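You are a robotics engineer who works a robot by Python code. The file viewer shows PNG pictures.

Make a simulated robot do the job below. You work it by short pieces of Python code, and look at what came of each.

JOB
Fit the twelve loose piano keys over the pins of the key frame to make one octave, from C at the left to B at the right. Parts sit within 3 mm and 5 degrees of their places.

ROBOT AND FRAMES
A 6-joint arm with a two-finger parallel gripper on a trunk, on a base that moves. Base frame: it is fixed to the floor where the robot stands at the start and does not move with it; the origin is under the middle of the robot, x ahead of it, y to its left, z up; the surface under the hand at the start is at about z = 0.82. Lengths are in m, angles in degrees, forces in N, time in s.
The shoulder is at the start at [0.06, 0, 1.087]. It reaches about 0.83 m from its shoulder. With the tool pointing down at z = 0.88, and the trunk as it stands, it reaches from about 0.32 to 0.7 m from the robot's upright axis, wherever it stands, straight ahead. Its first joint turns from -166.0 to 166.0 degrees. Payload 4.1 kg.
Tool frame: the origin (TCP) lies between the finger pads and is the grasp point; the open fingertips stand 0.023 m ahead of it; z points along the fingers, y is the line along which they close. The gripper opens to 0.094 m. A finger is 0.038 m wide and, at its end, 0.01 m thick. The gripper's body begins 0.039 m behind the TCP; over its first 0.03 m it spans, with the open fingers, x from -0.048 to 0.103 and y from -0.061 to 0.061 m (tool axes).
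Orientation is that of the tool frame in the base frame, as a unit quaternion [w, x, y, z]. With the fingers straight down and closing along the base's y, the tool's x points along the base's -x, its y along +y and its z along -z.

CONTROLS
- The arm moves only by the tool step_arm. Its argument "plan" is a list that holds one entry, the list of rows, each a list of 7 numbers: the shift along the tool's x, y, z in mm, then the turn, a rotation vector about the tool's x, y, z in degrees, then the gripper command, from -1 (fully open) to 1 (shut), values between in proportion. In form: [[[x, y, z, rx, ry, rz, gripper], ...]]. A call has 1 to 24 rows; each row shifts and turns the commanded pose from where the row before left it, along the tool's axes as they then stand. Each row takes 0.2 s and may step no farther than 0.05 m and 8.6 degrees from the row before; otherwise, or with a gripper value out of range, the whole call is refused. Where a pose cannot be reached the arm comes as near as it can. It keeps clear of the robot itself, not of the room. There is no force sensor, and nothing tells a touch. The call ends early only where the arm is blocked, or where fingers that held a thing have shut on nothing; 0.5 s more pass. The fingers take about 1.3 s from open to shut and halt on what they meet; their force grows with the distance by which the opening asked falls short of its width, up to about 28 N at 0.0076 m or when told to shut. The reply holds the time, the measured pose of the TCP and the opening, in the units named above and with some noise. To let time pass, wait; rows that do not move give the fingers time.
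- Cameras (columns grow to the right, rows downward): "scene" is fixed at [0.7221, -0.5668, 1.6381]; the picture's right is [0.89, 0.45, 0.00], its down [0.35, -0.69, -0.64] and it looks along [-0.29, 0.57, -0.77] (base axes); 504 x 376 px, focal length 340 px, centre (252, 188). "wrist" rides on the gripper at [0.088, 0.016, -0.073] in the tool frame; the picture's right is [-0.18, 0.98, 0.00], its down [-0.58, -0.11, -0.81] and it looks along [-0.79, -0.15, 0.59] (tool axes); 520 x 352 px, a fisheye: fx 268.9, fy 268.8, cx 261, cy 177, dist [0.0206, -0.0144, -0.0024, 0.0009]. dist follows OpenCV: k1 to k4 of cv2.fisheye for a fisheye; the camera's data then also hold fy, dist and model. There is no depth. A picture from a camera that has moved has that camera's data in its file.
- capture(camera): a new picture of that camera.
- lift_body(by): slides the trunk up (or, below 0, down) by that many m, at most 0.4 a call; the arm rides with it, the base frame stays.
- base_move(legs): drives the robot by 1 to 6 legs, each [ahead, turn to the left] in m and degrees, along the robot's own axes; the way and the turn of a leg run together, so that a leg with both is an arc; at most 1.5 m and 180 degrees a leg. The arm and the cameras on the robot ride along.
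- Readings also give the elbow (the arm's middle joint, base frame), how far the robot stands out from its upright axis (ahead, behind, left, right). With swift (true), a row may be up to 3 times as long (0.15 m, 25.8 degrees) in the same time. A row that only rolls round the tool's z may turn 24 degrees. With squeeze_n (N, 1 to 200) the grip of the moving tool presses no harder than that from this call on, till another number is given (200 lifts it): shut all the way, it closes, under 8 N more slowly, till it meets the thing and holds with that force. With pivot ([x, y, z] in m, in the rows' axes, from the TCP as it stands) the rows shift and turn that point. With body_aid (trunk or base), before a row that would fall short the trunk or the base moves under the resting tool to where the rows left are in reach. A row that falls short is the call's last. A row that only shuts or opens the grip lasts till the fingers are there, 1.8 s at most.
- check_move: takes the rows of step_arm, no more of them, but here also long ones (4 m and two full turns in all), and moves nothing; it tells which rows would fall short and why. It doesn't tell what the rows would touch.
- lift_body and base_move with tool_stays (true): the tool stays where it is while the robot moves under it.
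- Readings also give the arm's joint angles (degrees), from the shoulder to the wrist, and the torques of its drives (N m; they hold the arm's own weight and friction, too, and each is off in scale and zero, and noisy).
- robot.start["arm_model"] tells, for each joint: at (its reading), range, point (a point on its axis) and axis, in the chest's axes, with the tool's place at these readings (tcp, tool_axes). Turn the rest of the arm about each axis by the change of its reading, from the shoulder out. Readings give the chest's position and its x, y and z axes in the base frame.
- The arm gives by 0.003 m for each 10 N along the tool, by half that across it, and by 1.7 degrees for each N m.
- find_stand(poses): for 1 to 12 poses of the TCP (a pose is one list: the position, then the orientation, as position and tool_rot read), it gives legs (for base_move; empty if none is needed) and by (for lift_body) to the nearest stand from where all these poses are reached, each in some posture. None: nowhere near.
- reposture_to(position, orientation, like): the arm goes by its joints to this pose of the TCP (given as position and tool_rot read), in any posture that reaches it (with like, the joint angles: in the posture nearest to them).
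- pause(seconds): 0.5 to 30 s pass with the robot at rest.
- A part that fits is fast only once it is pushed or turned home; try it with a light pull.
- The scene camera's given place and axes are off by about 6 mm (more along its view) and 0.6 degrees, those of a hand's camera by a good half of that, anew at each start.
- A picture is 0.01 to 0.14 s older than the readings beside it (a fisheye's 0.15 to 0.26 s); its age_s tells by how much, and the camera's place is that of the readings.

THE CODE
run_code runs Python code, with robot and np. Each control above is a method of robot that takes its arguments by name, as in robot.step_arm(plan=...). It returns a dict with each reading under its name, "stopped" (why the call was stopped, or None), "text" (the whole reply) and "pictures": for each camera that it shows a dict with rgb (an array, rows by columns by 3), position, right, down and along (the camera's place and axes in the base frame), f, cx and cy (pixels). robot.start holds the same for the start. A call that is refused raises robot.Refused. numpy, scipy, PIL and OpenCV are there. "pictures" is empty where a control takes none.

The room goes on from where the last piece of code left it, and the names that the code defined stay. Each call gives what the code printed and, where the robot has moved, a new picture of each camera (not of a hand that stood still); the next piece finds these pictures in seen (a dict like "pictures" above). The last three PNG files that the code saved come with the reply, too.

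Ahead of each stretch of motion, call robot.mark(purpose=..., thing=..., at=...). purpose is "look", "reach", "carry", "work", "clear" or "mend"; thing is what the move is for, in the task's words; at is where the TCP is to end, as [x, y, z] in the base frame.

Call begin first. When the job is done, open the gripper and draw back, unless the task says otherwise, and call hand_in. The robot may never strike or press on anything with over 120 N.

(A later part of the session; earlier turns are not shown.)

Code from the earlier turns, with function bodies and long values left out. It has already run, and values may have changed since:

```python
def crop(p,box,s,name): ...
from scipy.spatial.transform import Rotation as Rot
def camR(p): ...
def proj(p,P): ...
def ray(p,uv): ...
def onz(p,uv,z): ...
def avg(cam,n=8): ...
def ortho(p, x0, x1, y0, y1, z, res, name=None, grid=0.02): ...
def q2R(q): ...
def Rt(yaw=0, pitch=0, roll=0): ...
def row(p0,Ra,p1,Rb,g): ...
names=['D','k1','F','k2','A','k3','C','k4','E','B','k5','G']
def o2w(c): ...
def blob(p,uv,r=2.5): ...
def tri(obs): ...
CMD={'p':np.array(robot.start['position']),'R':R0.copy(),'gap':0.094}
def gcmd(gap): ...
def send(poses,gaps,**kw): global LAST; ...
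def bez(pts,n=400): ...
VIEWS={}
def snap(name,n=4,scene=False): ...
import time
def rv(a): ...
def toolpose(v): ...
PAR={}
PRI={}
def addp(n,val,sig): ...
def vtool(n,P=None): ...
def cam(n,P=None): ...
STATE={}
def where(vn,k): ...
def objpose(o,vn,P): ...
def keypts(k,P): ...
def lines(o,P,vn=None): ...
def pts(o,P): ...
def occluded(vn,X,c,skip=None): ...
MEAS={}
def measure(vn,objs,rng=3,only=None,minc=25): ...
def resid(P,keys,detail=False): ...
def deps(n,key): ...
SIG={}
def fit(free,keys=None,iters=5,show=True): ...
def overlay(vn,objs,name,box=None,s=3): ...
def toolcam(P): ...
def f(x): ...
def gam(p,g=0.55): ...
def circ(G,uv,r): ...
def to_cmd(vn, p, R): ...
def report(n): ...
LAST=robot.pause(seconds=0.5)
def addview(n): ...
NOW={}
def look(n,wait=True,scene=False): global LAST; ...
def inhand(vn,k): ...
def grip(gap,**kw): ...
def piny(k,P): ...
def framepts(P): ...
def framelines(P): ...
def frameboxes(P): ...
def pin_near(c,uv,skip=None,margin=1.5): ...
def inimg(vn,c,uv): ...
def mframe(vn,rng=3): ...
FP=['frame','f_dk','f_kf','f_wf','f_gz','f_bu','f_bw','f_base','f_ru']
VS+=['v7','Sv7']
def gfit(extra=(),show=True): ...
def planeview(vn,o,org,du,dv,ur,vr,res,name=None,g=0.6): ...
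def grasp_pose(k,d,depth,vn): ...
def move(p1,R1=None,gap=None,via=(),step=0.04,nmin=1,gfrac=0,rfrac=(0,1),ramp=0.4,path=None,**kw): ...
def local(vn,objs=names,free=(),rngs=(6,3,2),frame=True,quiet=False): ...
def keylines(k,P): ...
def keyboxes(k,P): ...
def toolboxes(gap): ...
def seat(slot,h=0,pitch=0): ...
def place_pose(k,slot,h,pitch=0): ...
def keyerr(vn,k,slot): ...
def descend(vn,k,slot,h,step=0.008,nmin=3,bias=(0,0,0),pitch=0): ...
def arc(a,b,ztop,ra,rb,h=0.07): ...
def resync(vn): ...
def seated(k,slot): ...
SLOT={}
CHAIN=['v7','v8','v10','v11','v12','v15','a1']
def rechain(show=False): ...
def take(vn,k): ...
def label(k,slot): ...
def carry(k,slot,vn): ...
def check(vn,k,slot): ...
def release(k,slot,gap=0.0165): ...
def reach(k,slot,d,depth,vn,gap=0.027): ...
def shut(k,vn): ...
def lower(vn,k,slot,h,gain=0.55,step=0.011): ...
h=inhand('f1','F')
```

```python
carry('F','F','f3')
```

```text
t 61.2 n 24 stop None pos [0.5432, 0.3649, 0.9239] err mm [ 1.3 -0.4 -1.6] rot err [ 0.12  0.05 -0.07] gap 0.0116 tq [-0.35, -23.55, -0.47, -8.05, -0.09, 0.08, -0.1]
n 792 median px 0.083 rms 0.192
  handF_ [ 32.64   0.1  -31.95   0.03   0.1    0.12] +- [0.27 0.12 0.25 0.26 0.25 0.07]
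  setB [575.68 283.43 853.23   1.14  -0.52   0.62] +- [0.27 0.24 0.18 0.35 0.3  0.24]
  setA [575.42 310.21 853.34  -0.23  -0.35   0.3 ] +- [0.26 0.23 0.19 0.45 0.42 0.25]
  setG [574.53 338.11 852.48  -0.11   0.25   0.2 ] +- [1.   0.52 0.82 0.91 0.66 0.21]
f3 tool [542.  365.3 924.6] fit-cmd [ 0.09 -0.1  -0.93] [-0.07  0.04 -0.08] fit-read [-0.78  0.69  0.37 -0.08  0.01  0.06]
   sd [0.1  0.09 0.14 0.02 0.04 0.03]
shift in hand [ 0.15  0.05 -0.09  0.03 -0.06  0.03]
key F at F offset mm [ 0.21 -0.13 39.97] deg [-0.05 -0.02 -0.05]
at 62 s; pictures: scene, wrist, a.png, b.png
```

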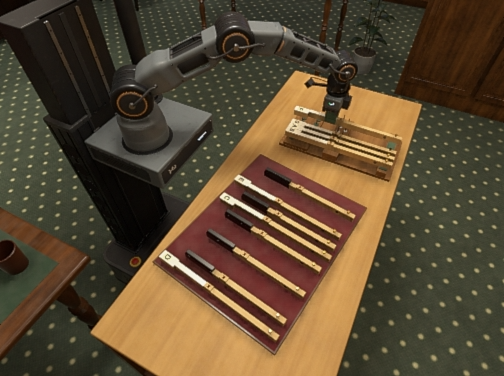

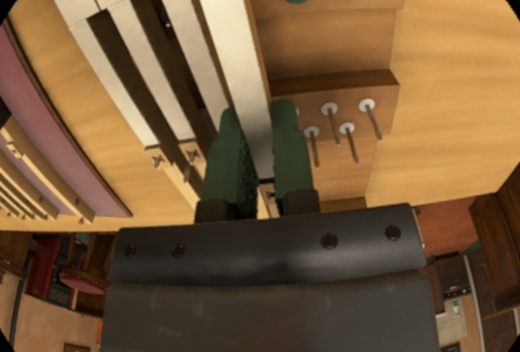

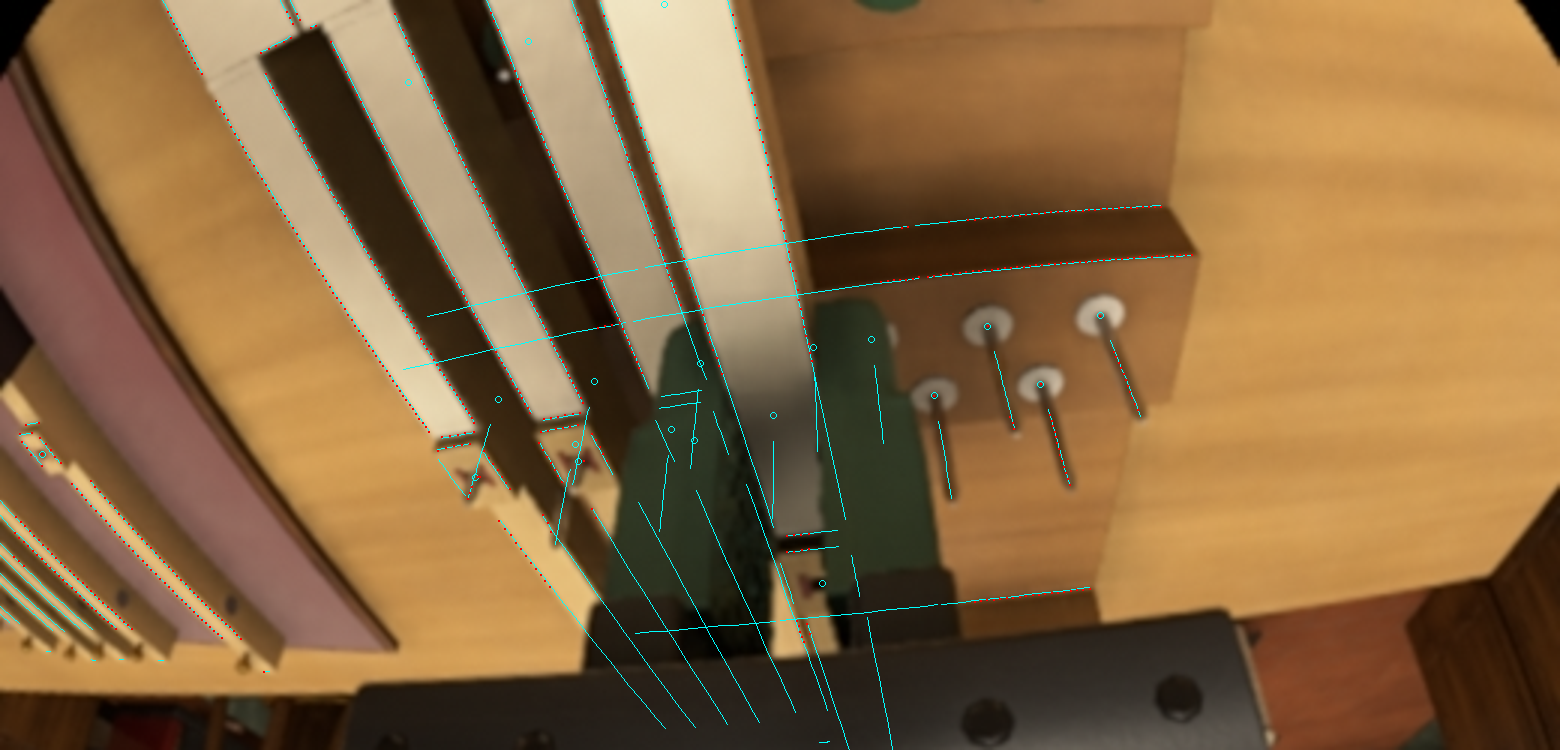

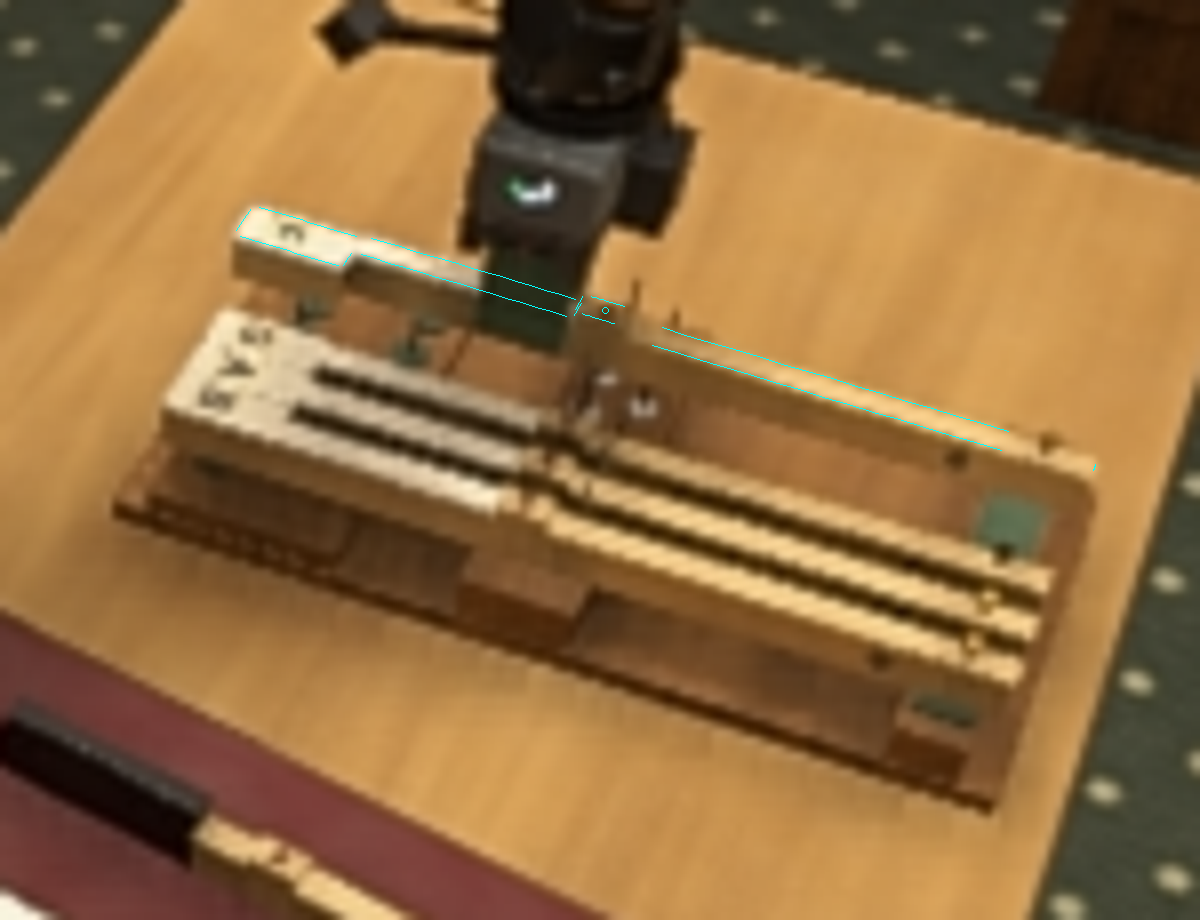

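```python
lower('f3','F','F',0); e=check('f4','F','F')
# more fixed references: the frame's left edges
for n,v,s in[('f_l1',101,3),('f_l2',101,3),('f_l3',101,3),('f_l4',101,3)]: addp(n,v,s)
_fl=framelines
def framelines(P):
    L=_fl(P); g=lambda n:P[n][0]
    L['le1']=((-12,g('f_l1'),-g('f_bw')),(32,g('f_l1'),-g('f_bw')),(0,-1,0),2)
    L['le2']=((-54,g('f_l2'),-g('f_base')),(-19,g('f_l2'),-g('f_base')),(0,-1,0),2)
    L['le3']=((75,g('f_l2'),-g('f_base')),(155,g('f_l2'),-g('f_base')),(0,-1,0),2)
    L['le4']=((-150,g('f_l3'),-11.5),(-70,g('f_l3'),-11.5),(0,-1,0),2)
    L['le5']=((-g('f_bu'),g('f_l4'),-20),(-g('f_bu'),g('f_l4'),-5),(0,-1,0),1)
    return L
_mf=mframe
def mframe(vn,rng=3):
    _mf(vn,rng)
    if vn[0]!='S': measure(vn,['frame'],rng=rng,only=['le'])
FP+=['f_l1','f_l2','f_l3','f_l4']
for it in range(2):
    for vn in VS:
        if vn[0]!='S' and VIEWS[vn]['tcp'][1]>0.19: measure(vn,['frame'],rng=3,only=['le'])
    fit(['f_l1','f_l2','f_l3','f_l4'],[k for k in MEAS if k[2].startswith('le')],show=False)
# the pin hides the middle of a seated key's hole
def nohole():
    for k in [k for k in MEAS if k[2]=='hole' and where(k[0],k[1]).startswith('set') and where(k[0],k[1])!='setB7']: MEAS.pop(k)
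nohole(); _me=measure
def measure(*a,**kw): _me(*a,**kw); nohole()
t=time.time(); gfit(['f_p'],show=['mount','f_p']+FP+['set'+k for k in SLOT]); print(time.time()-t)
for k in SLOT: keyerr('f4',k,k)
keyerr('f4','F','F'); overlay('f4',names+['frame'],'a.png')
```

```text
t 63.5 n 7 stop None pos [0.5433, 0.3646, 0.8837] err mm [ 1.5 -0.8 -1.4] rot err [ 0.1  -0.08 -0.1 ] gap 0.0116 tq [-0.53, -22.05, -0.68, -7.11, 0.01, 0.26, -0.07]
f4 tool [541.5 365.  885.1] fit-cmd [-0.28 -0.35  0.02] [-0.07 -0.06 -0.07] fit-read [-0.65  0.25  0.59 -0.07 -0.1   0.05]
shift in hand [-0.08 -0.1   0.1   0.11 -0.04 -0.09] tq [-0.57, -22.17, -0.72, -7.81, -0.05, -0.03, -0.12]
key F at F offset mm [-0.29 -0.4   0.66] deg [ 0.09 -0.16 -0.1 ]
n 27251 median px 0.095 rms 0.213
  mount [ 4.32 -0.56 -2.   -0.09 -0.39 -0.04] +- [0.15 0.09 0.12 0.02 0.02 0.03]
  f_p [13.73] +- [0.01]
  frame [574.83 358.47 854.62   0.1 ] +- [0.23 0.18 0.18 0.03]
  f_dk [21.07] +- [0.04]
  f_kf [83.96] +- [0.08]
  f_wf [135.23] +- [1.32]
  f_gz [8.37] +- [0.08]
  f_bu [14.68] +- [0.06]
  f_bw [1.95] +- [0.06]
  f_base [23.58] +- [0.07]
  f_ru [166.39] +- [0.21]
  f_l1 [99.99] +- [0.1]
  f_l2 [99.54] +- [0.1]
  f_l3 [99.74] +- [0.1]
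  f_l4 [99.85] +- [0.11]
  setB [575.48 283.15 853.36   1.07  -0.07   0.12] +- [0.2  0.17 0.17 0.12 0.04 0.04]
  setA [575.53 310.31 853.36   0.66  -0.1    0.07] +- [0.2  0.18 0.18 0.16 0.04 0.04]
  setG [574.8  338.09 852.87   0.11   0.11   0.17] +- [0.24 0.32 0.42 0.5  0.24 0.1 ]
6.736681699752808
key B at B offset mm [0.52 0.17 0.54] deg [ 1.07 -0.07  0.02]
key A at A offset mm [ 0.62 -0.12  0.53] deg [ 0.66 -0.1  -0.03]
key G at G offset mm [-0.07  0.21  0.04] deg [0.11 0.11 0.06]
key F at F offset mm [-0.08 -0.33  0.38] deg [ 0.06 -0.15 -0.15]
at 64 s; pictures: scene, wrist, b.png, a.png
```

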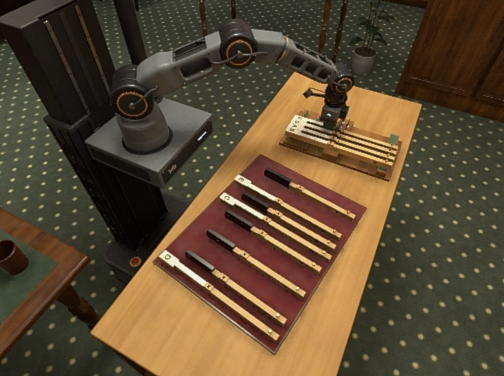

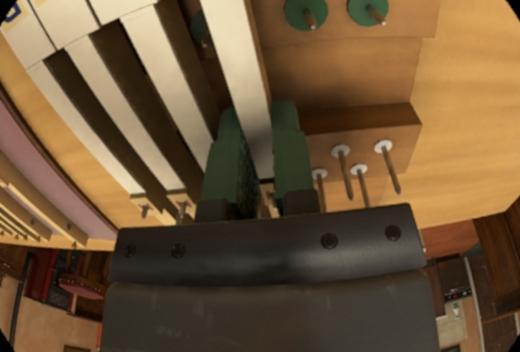

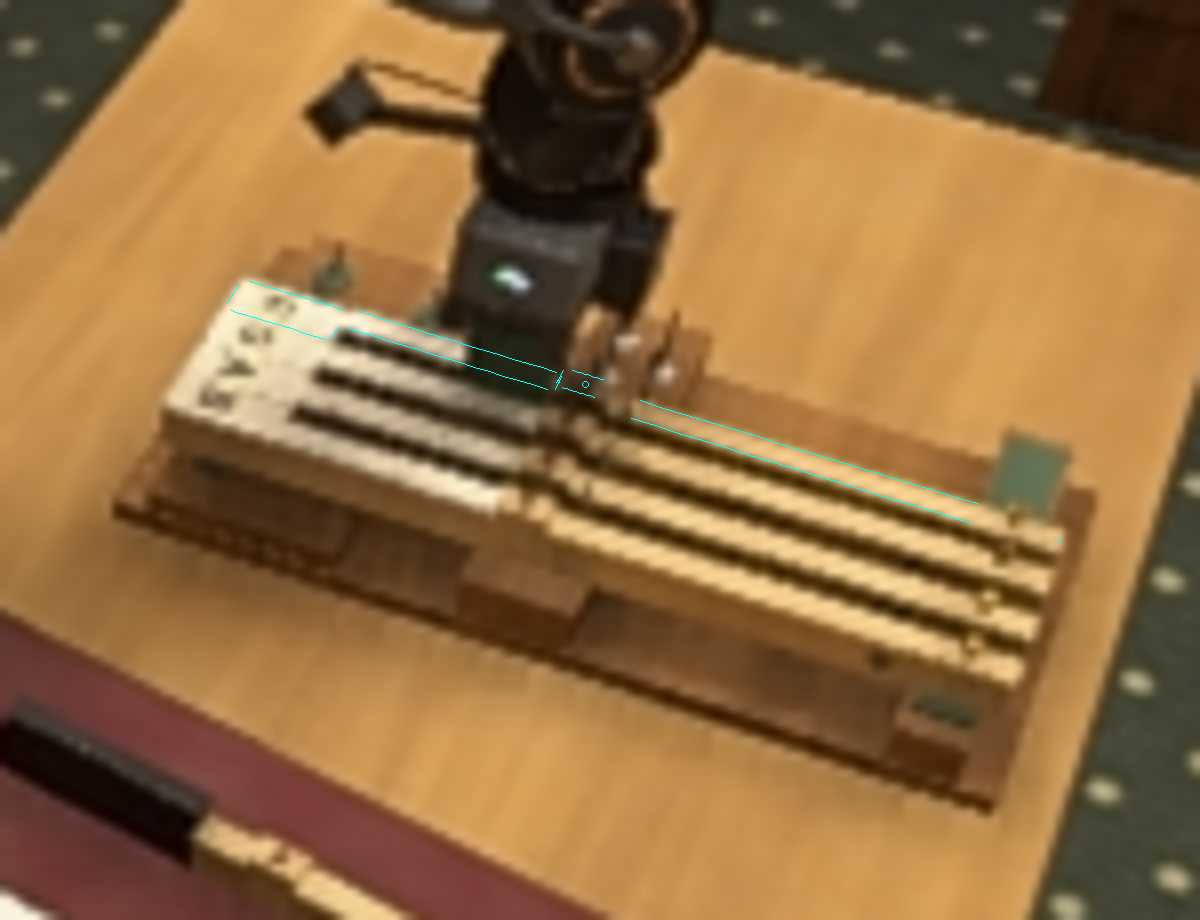

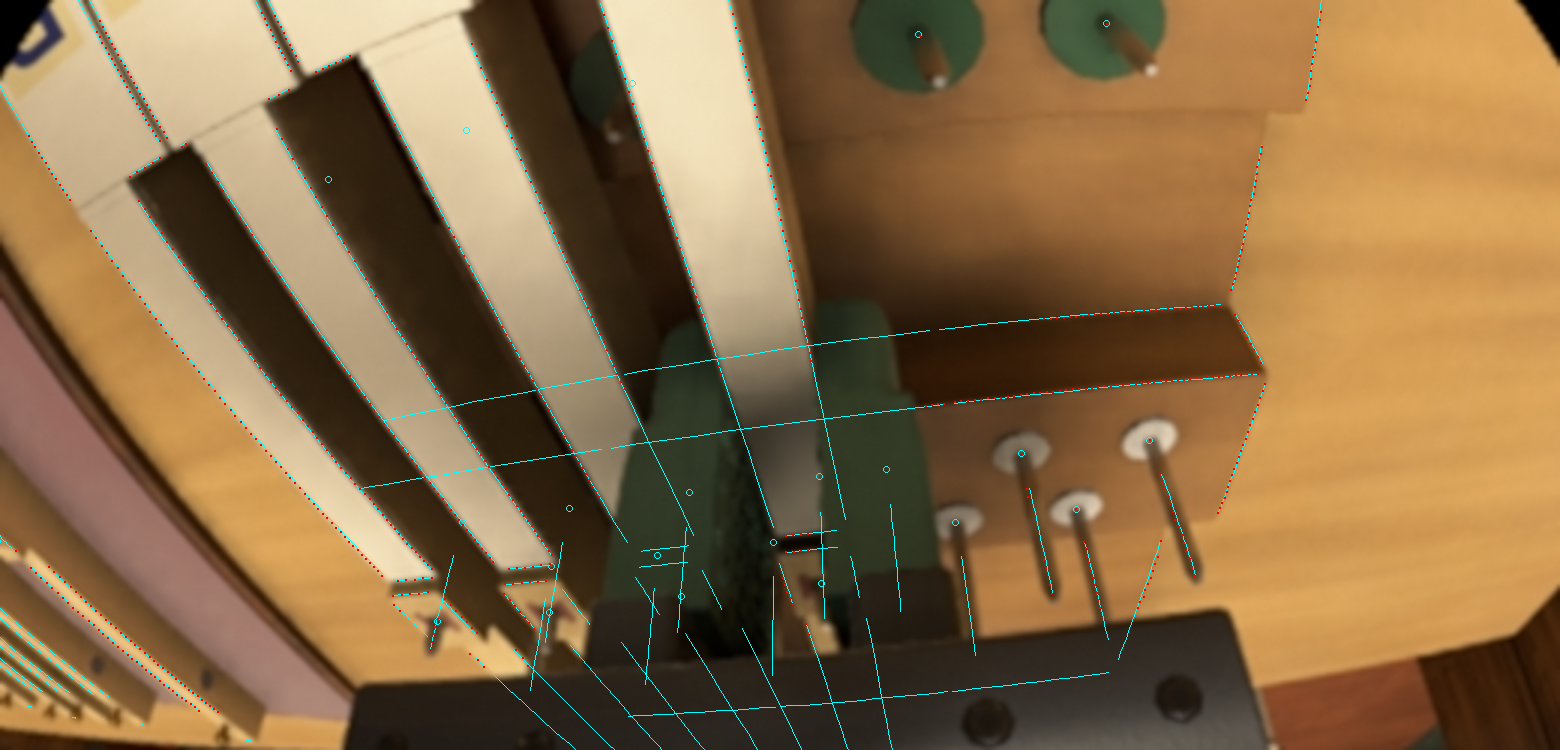

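```python
release('F','F'); CHAIN.append('f4'); rechain(); reach('E','E',34,7.3,'e1')
```

```text
t 64.7 n 1 stop None pos [0.5432, 0.3648, 0.8836] err mm [ 1.4 -0.6 -1.5] rot err [-0.02  0.04 -0.1 ] gap 0.0167 tq [-0.3, -22.66, -1.08, -7.65, -0.04, 0.02, -0.13]
t 68.0 n 15 stop None pos [0.4816, 0.014, 0.8655] err mm [ 1.3 -0.2  1.1] rot err [-0.22  0.13 -0.05] gap 0.0267 tq [-0.29, -16.09, -0.27, -5.82, -0.06, 0.0, -0.02]
e1 tool [481.4  14.  865.6] fit-cmd [ 1.09 -0.27  1.2 ] [-0.2   0.1  -0.02] fit-read [-0.14 -0.53  0.14  0.01 -0.04  0.06]
   sd [0.03 0.02 0.02 0.01 0.02 0.01]
[ 32.92   0.26 -40.36   0.21  -0.07   0.02] depth 6.1
at 68 s; pictures: scene, wrist, a.png, b.png
```

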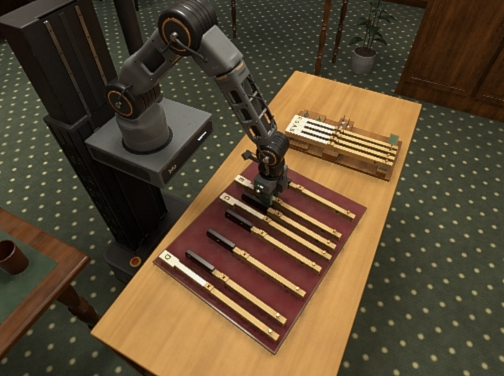

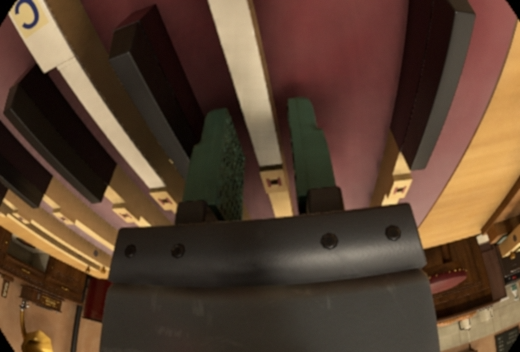

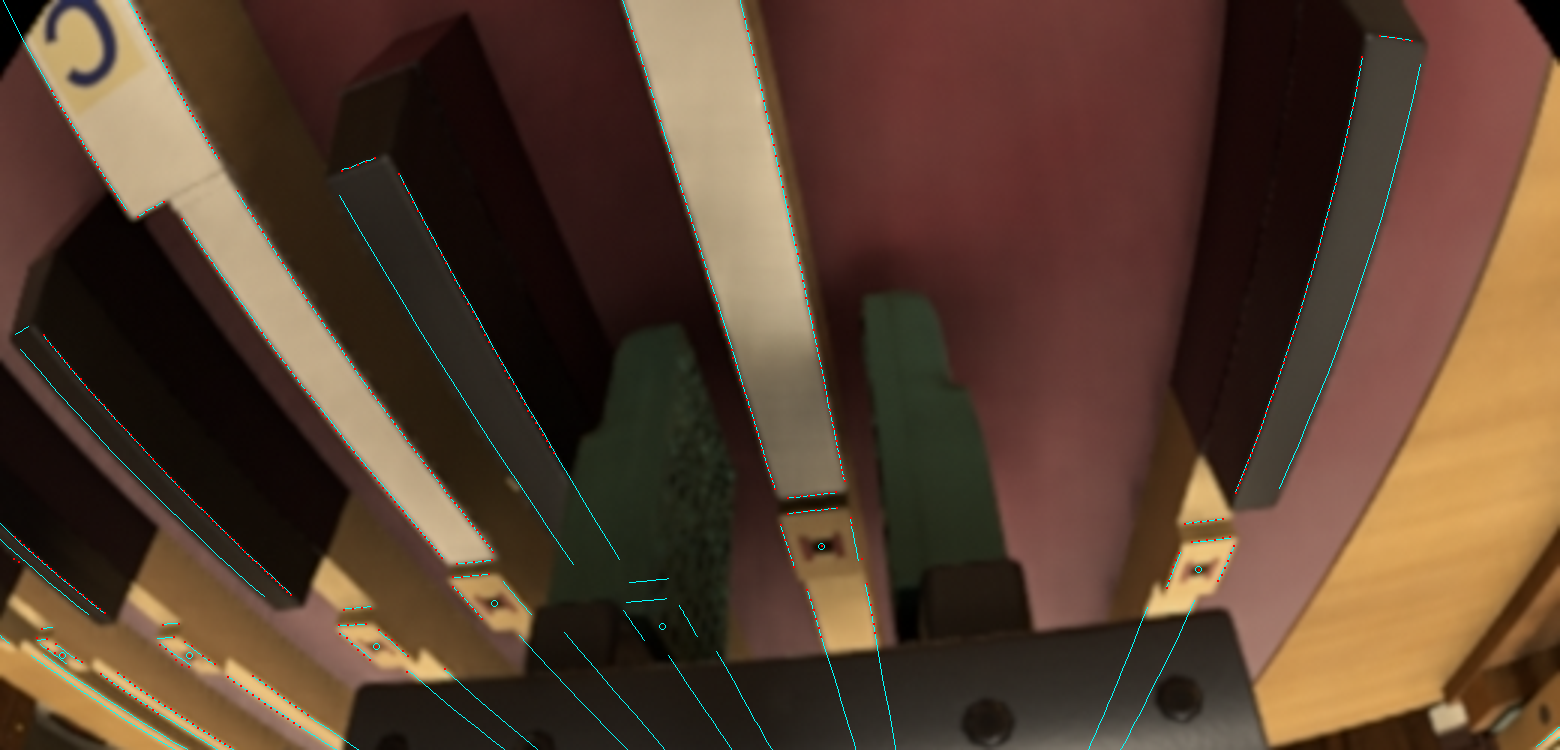

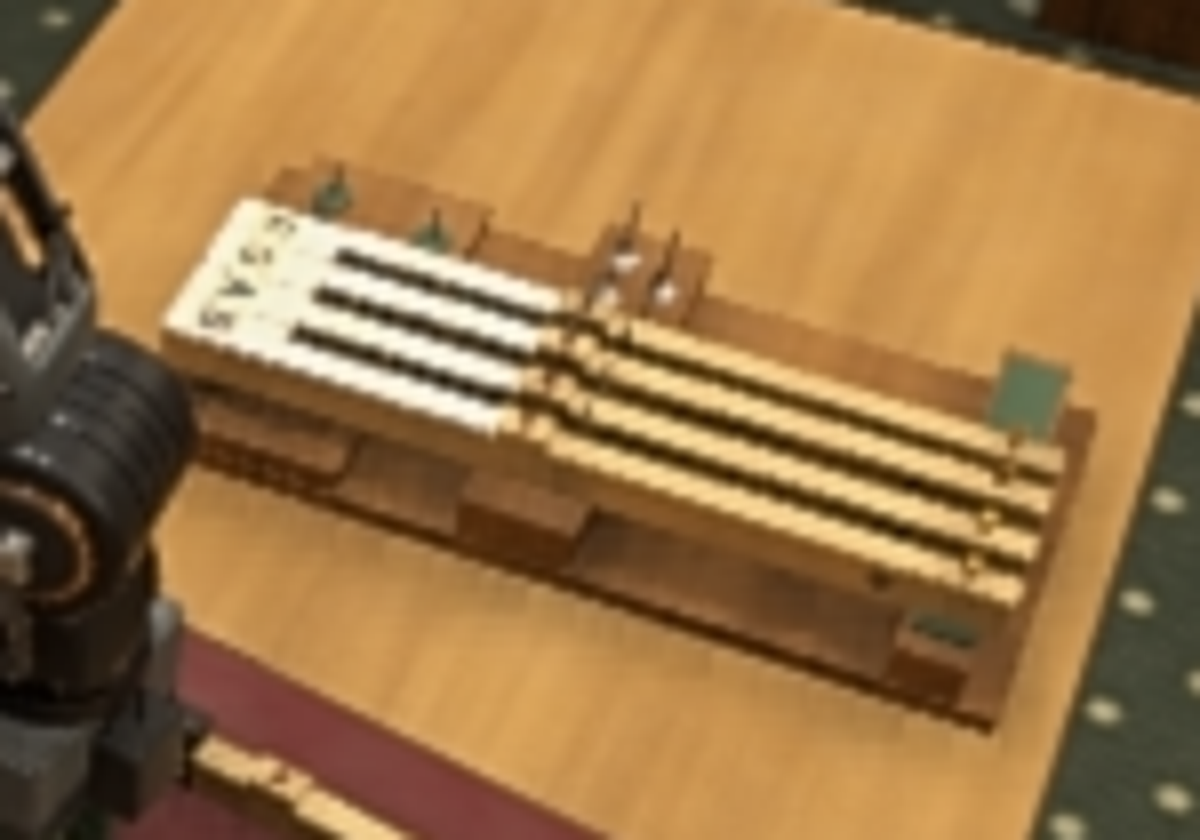

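```python
def shut(k,vn,prev=None,d=None,depth=None):
    if prev:
        pc,Rc=to_cmd(prev,*grasp_pose(k,d,depth,'v0')); send([(pc,Rc),(pc,Rc)],[0.0,0.0])
    else: grip(0.0)
    look(vn,wait=False); PRI['d'+vn][1][:]=[.6,.6,.6,.1,.1,.1]; take(vn,k)
shut('E','e2','e1',33.5,7.6)
if LAST['finger_gap']>0.011 and -39.8<PAR['handE'][2]<-37.5: carry('E','E','e3')
```

```text
t 69.3 n 2 stop None pos [0.4803, 0.0142, 0.8626] err mm [ 0.6 -0.2 -0.3] rot err [-0.1  -0.14 -0.08] gap 0.0119 tq [-0.45, -16.69, -1.15, -5.54, -0.12, 0.07, -0.05]
e2 tool [480.   14.5 862.6] fit-cmd [ 0.27  0.11 -0.33] [-0.18 -0.24 -0.02] fit-read [-0.44  0.19  0.35 -0.04 -0.05  0.04]
   sd [0.03 0.03 0.02 0.01 0.02 0.01]
before closing [ 34.16  -0.3  -37.56  -0.07   0.33  -0.  ]
n 606 median px 0.115 rms 0.209
  handE [ 34.17   0.09 -37.62  -0.05   0.34   0.07] +- [0.15 0.09 0.12 0.18 0.09 0.04]
e2 tool [480.   14.5 862.6] fit-cmd [ 0.27  0.11 -0.33] [-0.18 -0.24 -0.02] fit-read [-0.44  0.19  0.35 -0.04 -0.05  0.04]
   sd [0.03 0.03 0.02 0.01 0.02 0.01]
t 73.9 n 22 stop None pos [0.5403, 0.379, 0.9302] err mm [-0.1  0.1 -1. ] rot err [0.07 0.23 0.19] gap 0.0116 tq [-0.01, -23.17, -1.12, -8.53, -0.06, -0.03, -0.05]
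n 892 median px 0.098 rms 0.233
  handE_ [ 34.66   0.06 -37.59   0.08  -0.45   0.11] +- [0.27 0.13 0.27 0.26 0.28 0.08]
  setB [575.95 283.17 852.98   1.23  -0.47   0.47] +- [0.28 0.26 0.2  0.33 0.29 0.26]
  setA [575.83 310.07 853.06  -0.08  -0.35   0.15] +- [0.25 0.22 0.18 0.38 0.33 0.23]
  setG [574.86 338.21 852.76  -0.12   0.47   0.04] +- [0.54 0.48 0.66 0.76 0.63 0.29]
  setF [574.81 365.12 853.4    0.33  -0.26  -0.13] +- [1.   0.49 1.36 1.24 0.87 0.25]
e3 tool [540.5 379.2 929.8] fit-cmd [ 0.12  0.29 -1.45] [-0.03  0.07  0.04] fit-read [ 0.44  0.4   0.54 -0.06 -0.08 -0.09]
   sd [0.09 0.09 0.12 0.03 0.04 0.03]
shift in hand [ 0.49 -0.03  0.04  0.13 -0.79  0.04]
key E at E offset mm [ 0.57  0.26 39.55] deg [ 0.09 -0.72  0.08]
at 74 s; pictures: scene, wrist, a.png, b.png
```

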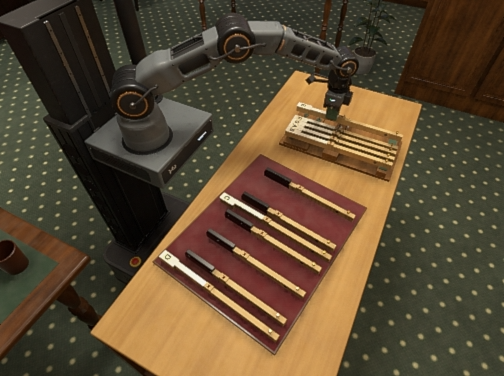

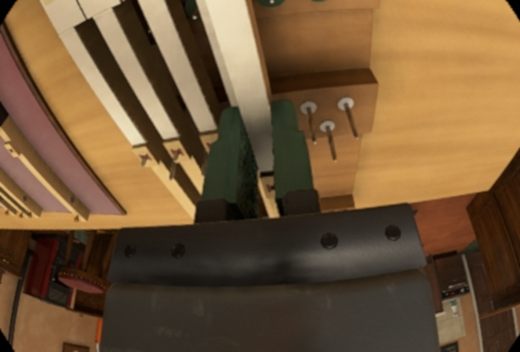

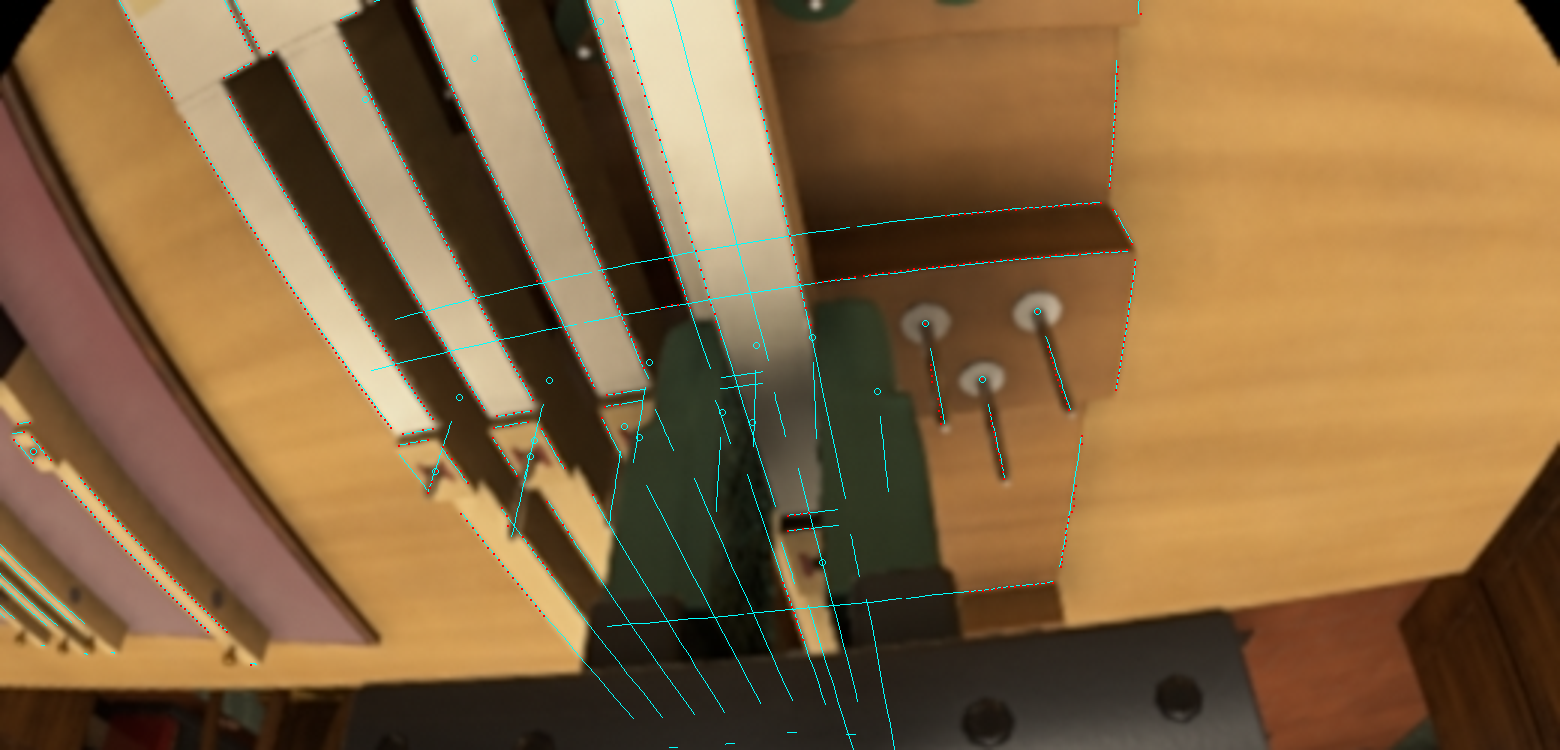

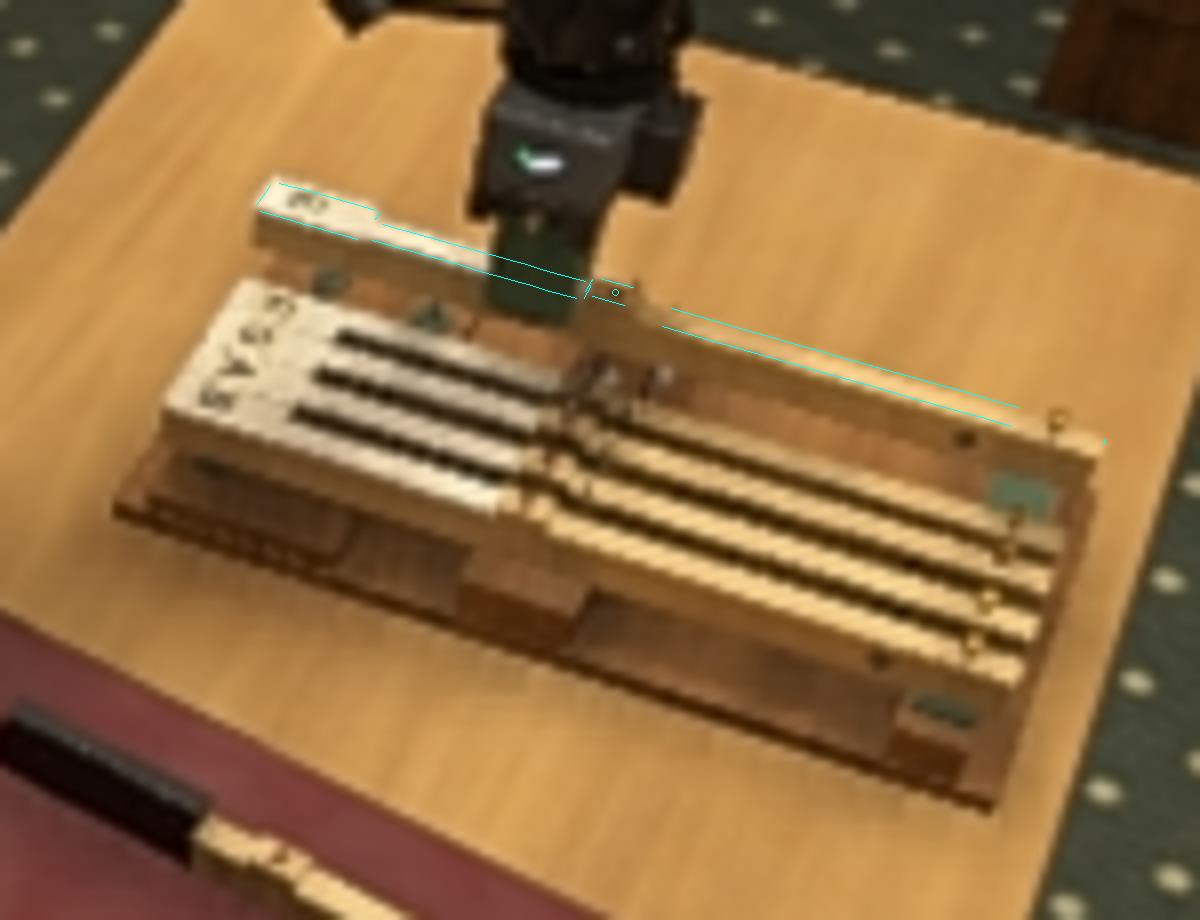

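```python
NOW['E']='handE'; STATE['e3']['E']='handE'; STATE['Se3']['E']='handE'
for k in [k for k in MEAS if k[0]=='e3' and k[1]=='E']: MEAS.pop(k)
keyerr('e3','E','E')
lower('e3','E','E',9.7,gain=0.4,step=0.009); e=check('e4','E','E')
```

```text
key E at E offset mm [ 0.08  0.29 39.5 ] deg [-0.03  0.07  0.04]
t 76.1 n 6 stop None pos [0.5401, 0.3791, 0.8996] err mm [-0.3  0.3 -1.1] rot err [0.06 0.14 0.21] gap 0.0116 tq [-0.65, -23.56, -0.46, -7.87, -0.05, -0.02, -0.06]
e4 tool [540.3 379.4 900.1] fit-cmd [-0.08  0.61 -0.6 ] [-0.08  0.12  0.08] fit-read [ 0.34  0.1   1.01 -0.05 -0.06 -0.06]
shift in hand [ 0.32 -0.05  0.31  0.1  -1.06  0.04] tq [0.1, -23.2, -0.85, -7.78, -0.05, -0.05, -0.05]
key E at E offset mm [ 0.13  0.44 10.08] deg [ 0.03 -0.97  0.11]
at 77 s; pictures: scene, wrist, a.png, b.png
```

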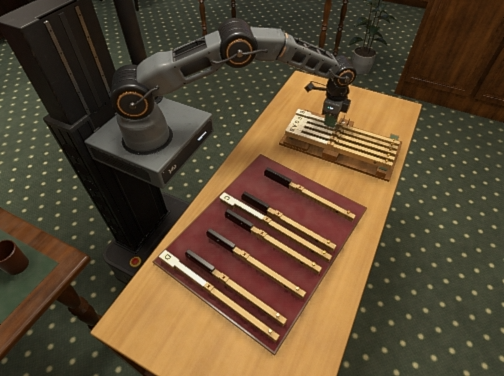

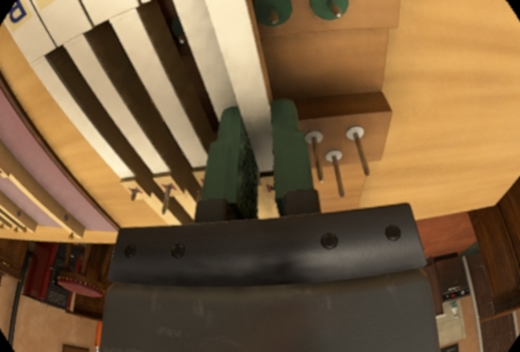

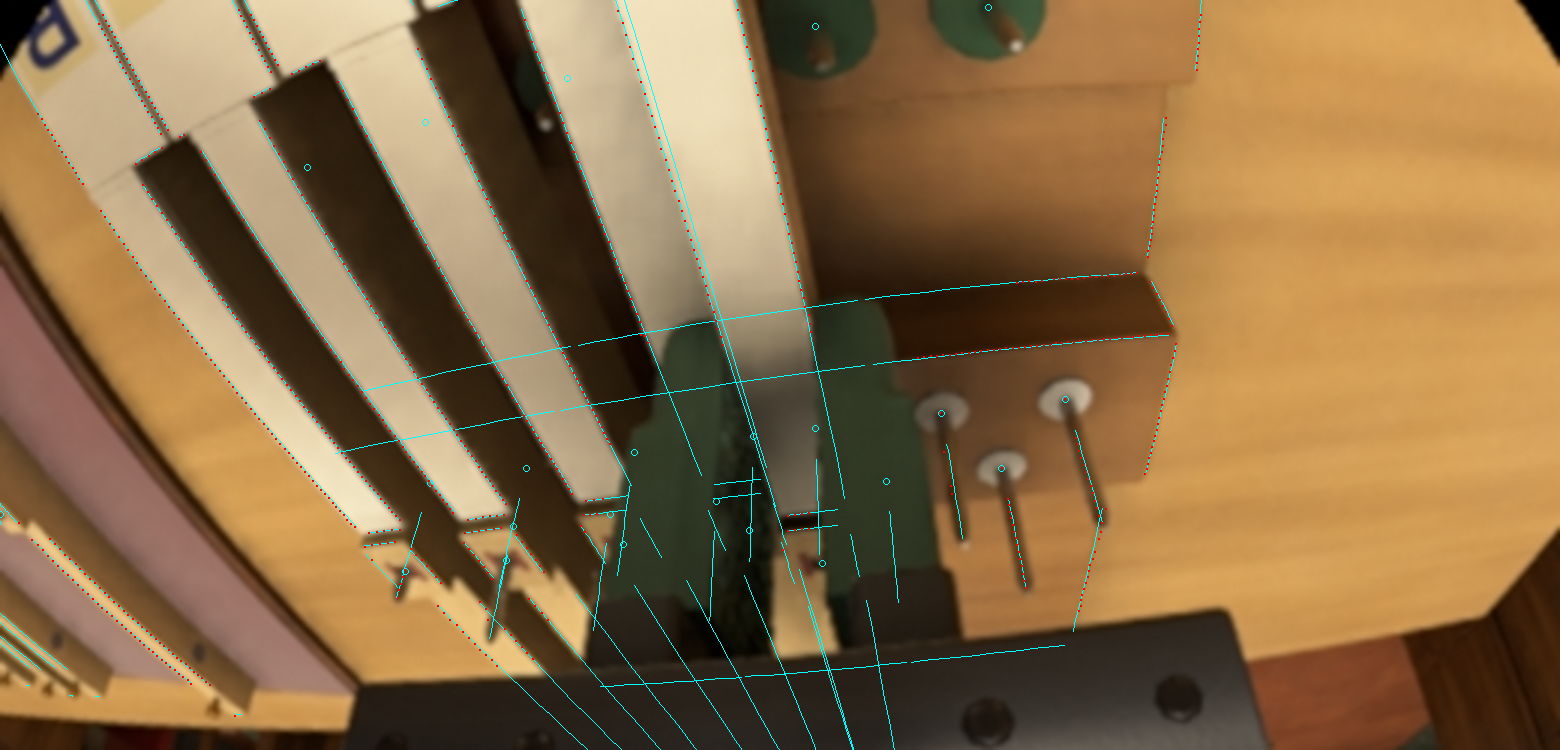

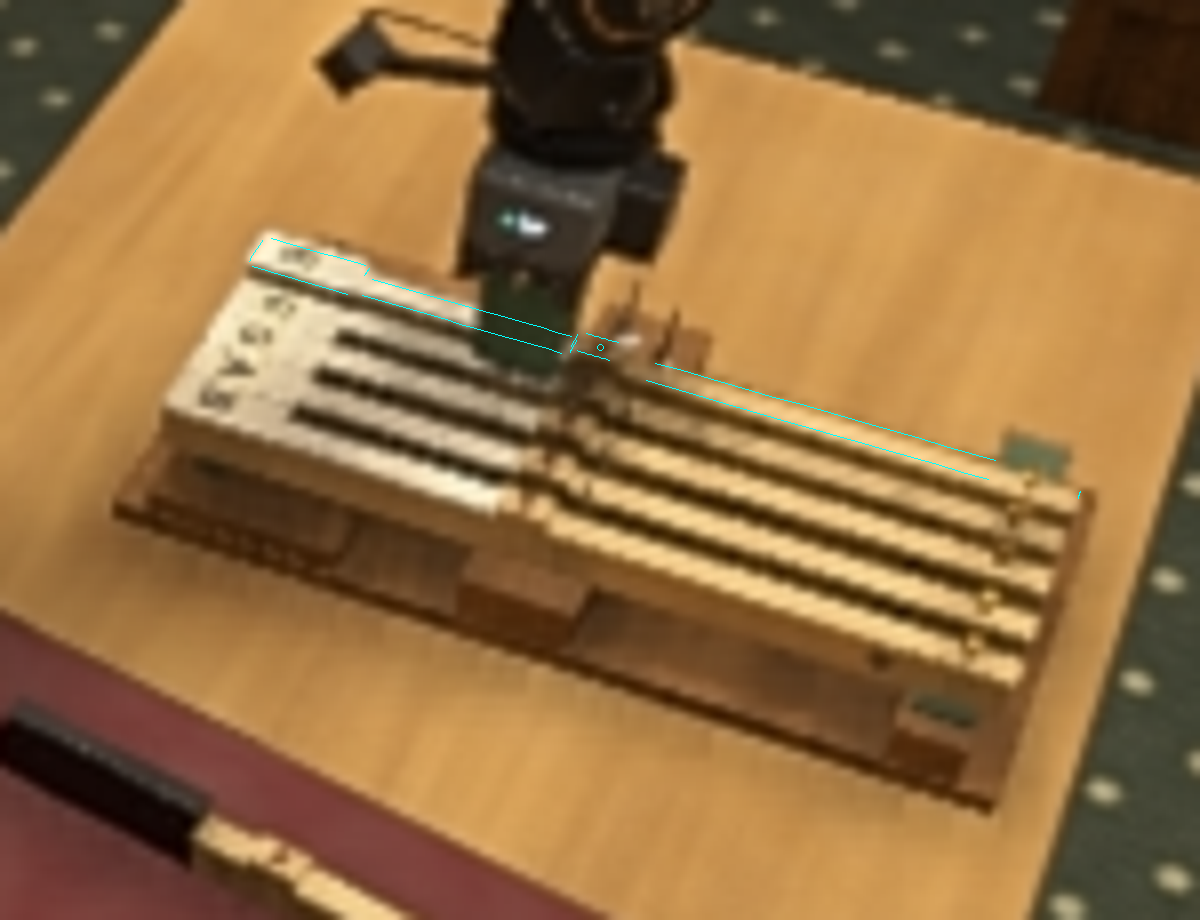

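```python
STATE['e4']['E']='handE'; STATE['Se4']['E']='handE'
for k in [k for k in MEAS if k[0]=='e4' and k[1]=='E']: MEAS.pop(k)
CHAIN.append('e4')
release('E','E')
def after(vn,k):
    look(vn,wait=False,scene=True); PRI['d'+vn][1][:]=[.6,.6,.6,.1,.1,.1]
    s=PRI['set'+k][1].copy(); PRI['set'+k][1][:]=[1,.7,5,1.5,3,.7]
    local(vn,free=['set'+k],quiet=True); keyerr(vn,k,SLOT[k]); print(SIG['set'+k].round(2)); PRI['set'+k][1][:]=s
    overlay(vn,[k],'a.png'); crop(VIEWS['S'+vn],(265,80,415,195),8,'b.png'); VS.append(vn)
after('e5','E')
```

```text
t 77.3 n 1 stop None pos [0.5401, 0.3791, 0.8998] err mm [-0.3  0.3 -0.9] rot err [-0.06  0.25  0.21] gap 0.0168 tq [-0.44, -23.27, -0.8, -7.81, 0.11, 0.0, -0.03]
key E at E offset mm [ 1.65  0.6  -1.17] deg [ 0.37  0.79 -0.04]
[0.68 0.33 0.92 0.72 0.78 0.17]
at 77 s; pictures: scene, wrist, a.png, b.png
```

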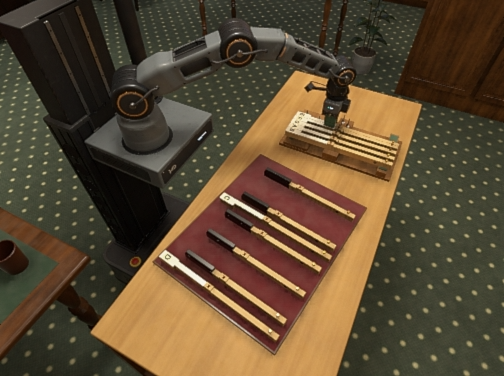

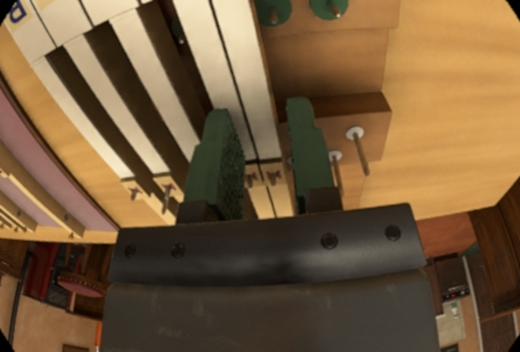

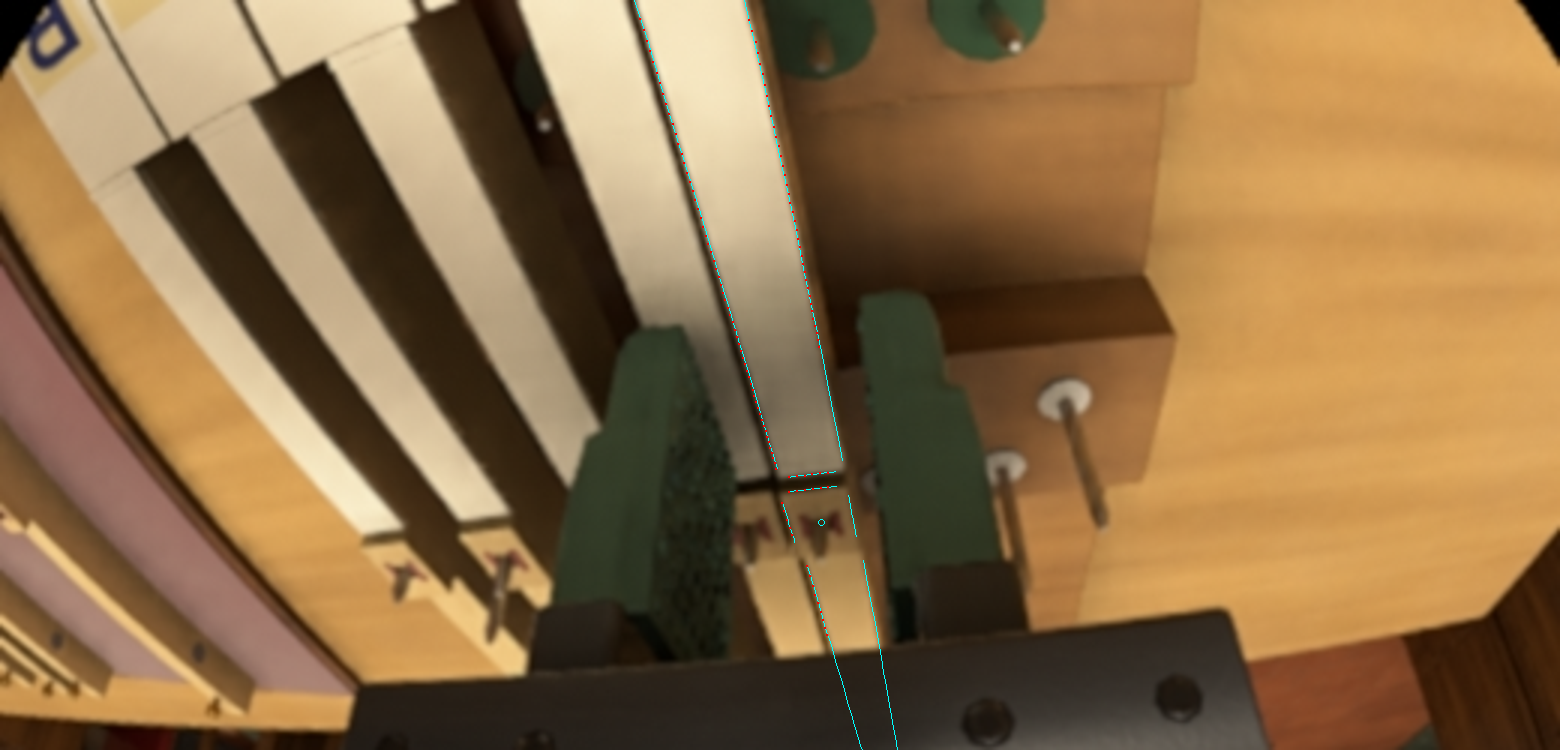

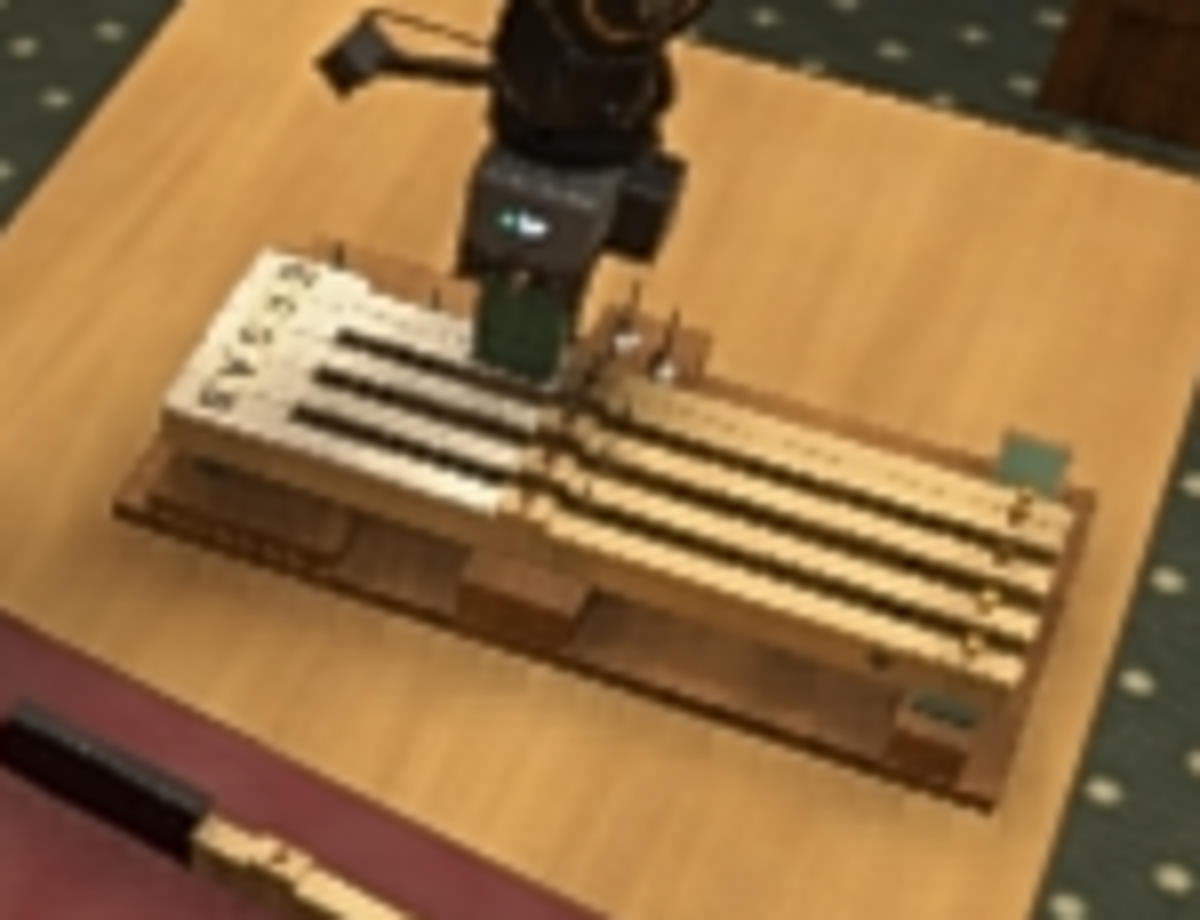

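```python
VS.remove('e5')
look('e6'); print(LAST['finger_gap']); local('e6',free=['set'+k for k in SLOT],quiet=True); VS.append('e6')
for k in SLOT: keyerr('e6',k,k)
```

```text
0.0167
key B at B offset mm [0.93 0.23 0.36] deg [ 0.92 -0.25  0.3 ]
key A at A offset mm [ 1.1  -0.04  0.36] deg [ 0.62 -0.53  0.39]
key G at G offset mm [0.14 0.27 0.1 ] deg [ 0.27  0.05 -0.  ]
key F at F offset mm [-0.01 -0.28 -2.58] deg [ 0.76  0.37 -0.32]
key E at E offset mm [ 1.96  0.96 -0.94] deg [ 0.69 -0.04  0.31]
at 78 s; pictures: scene, wrist
```

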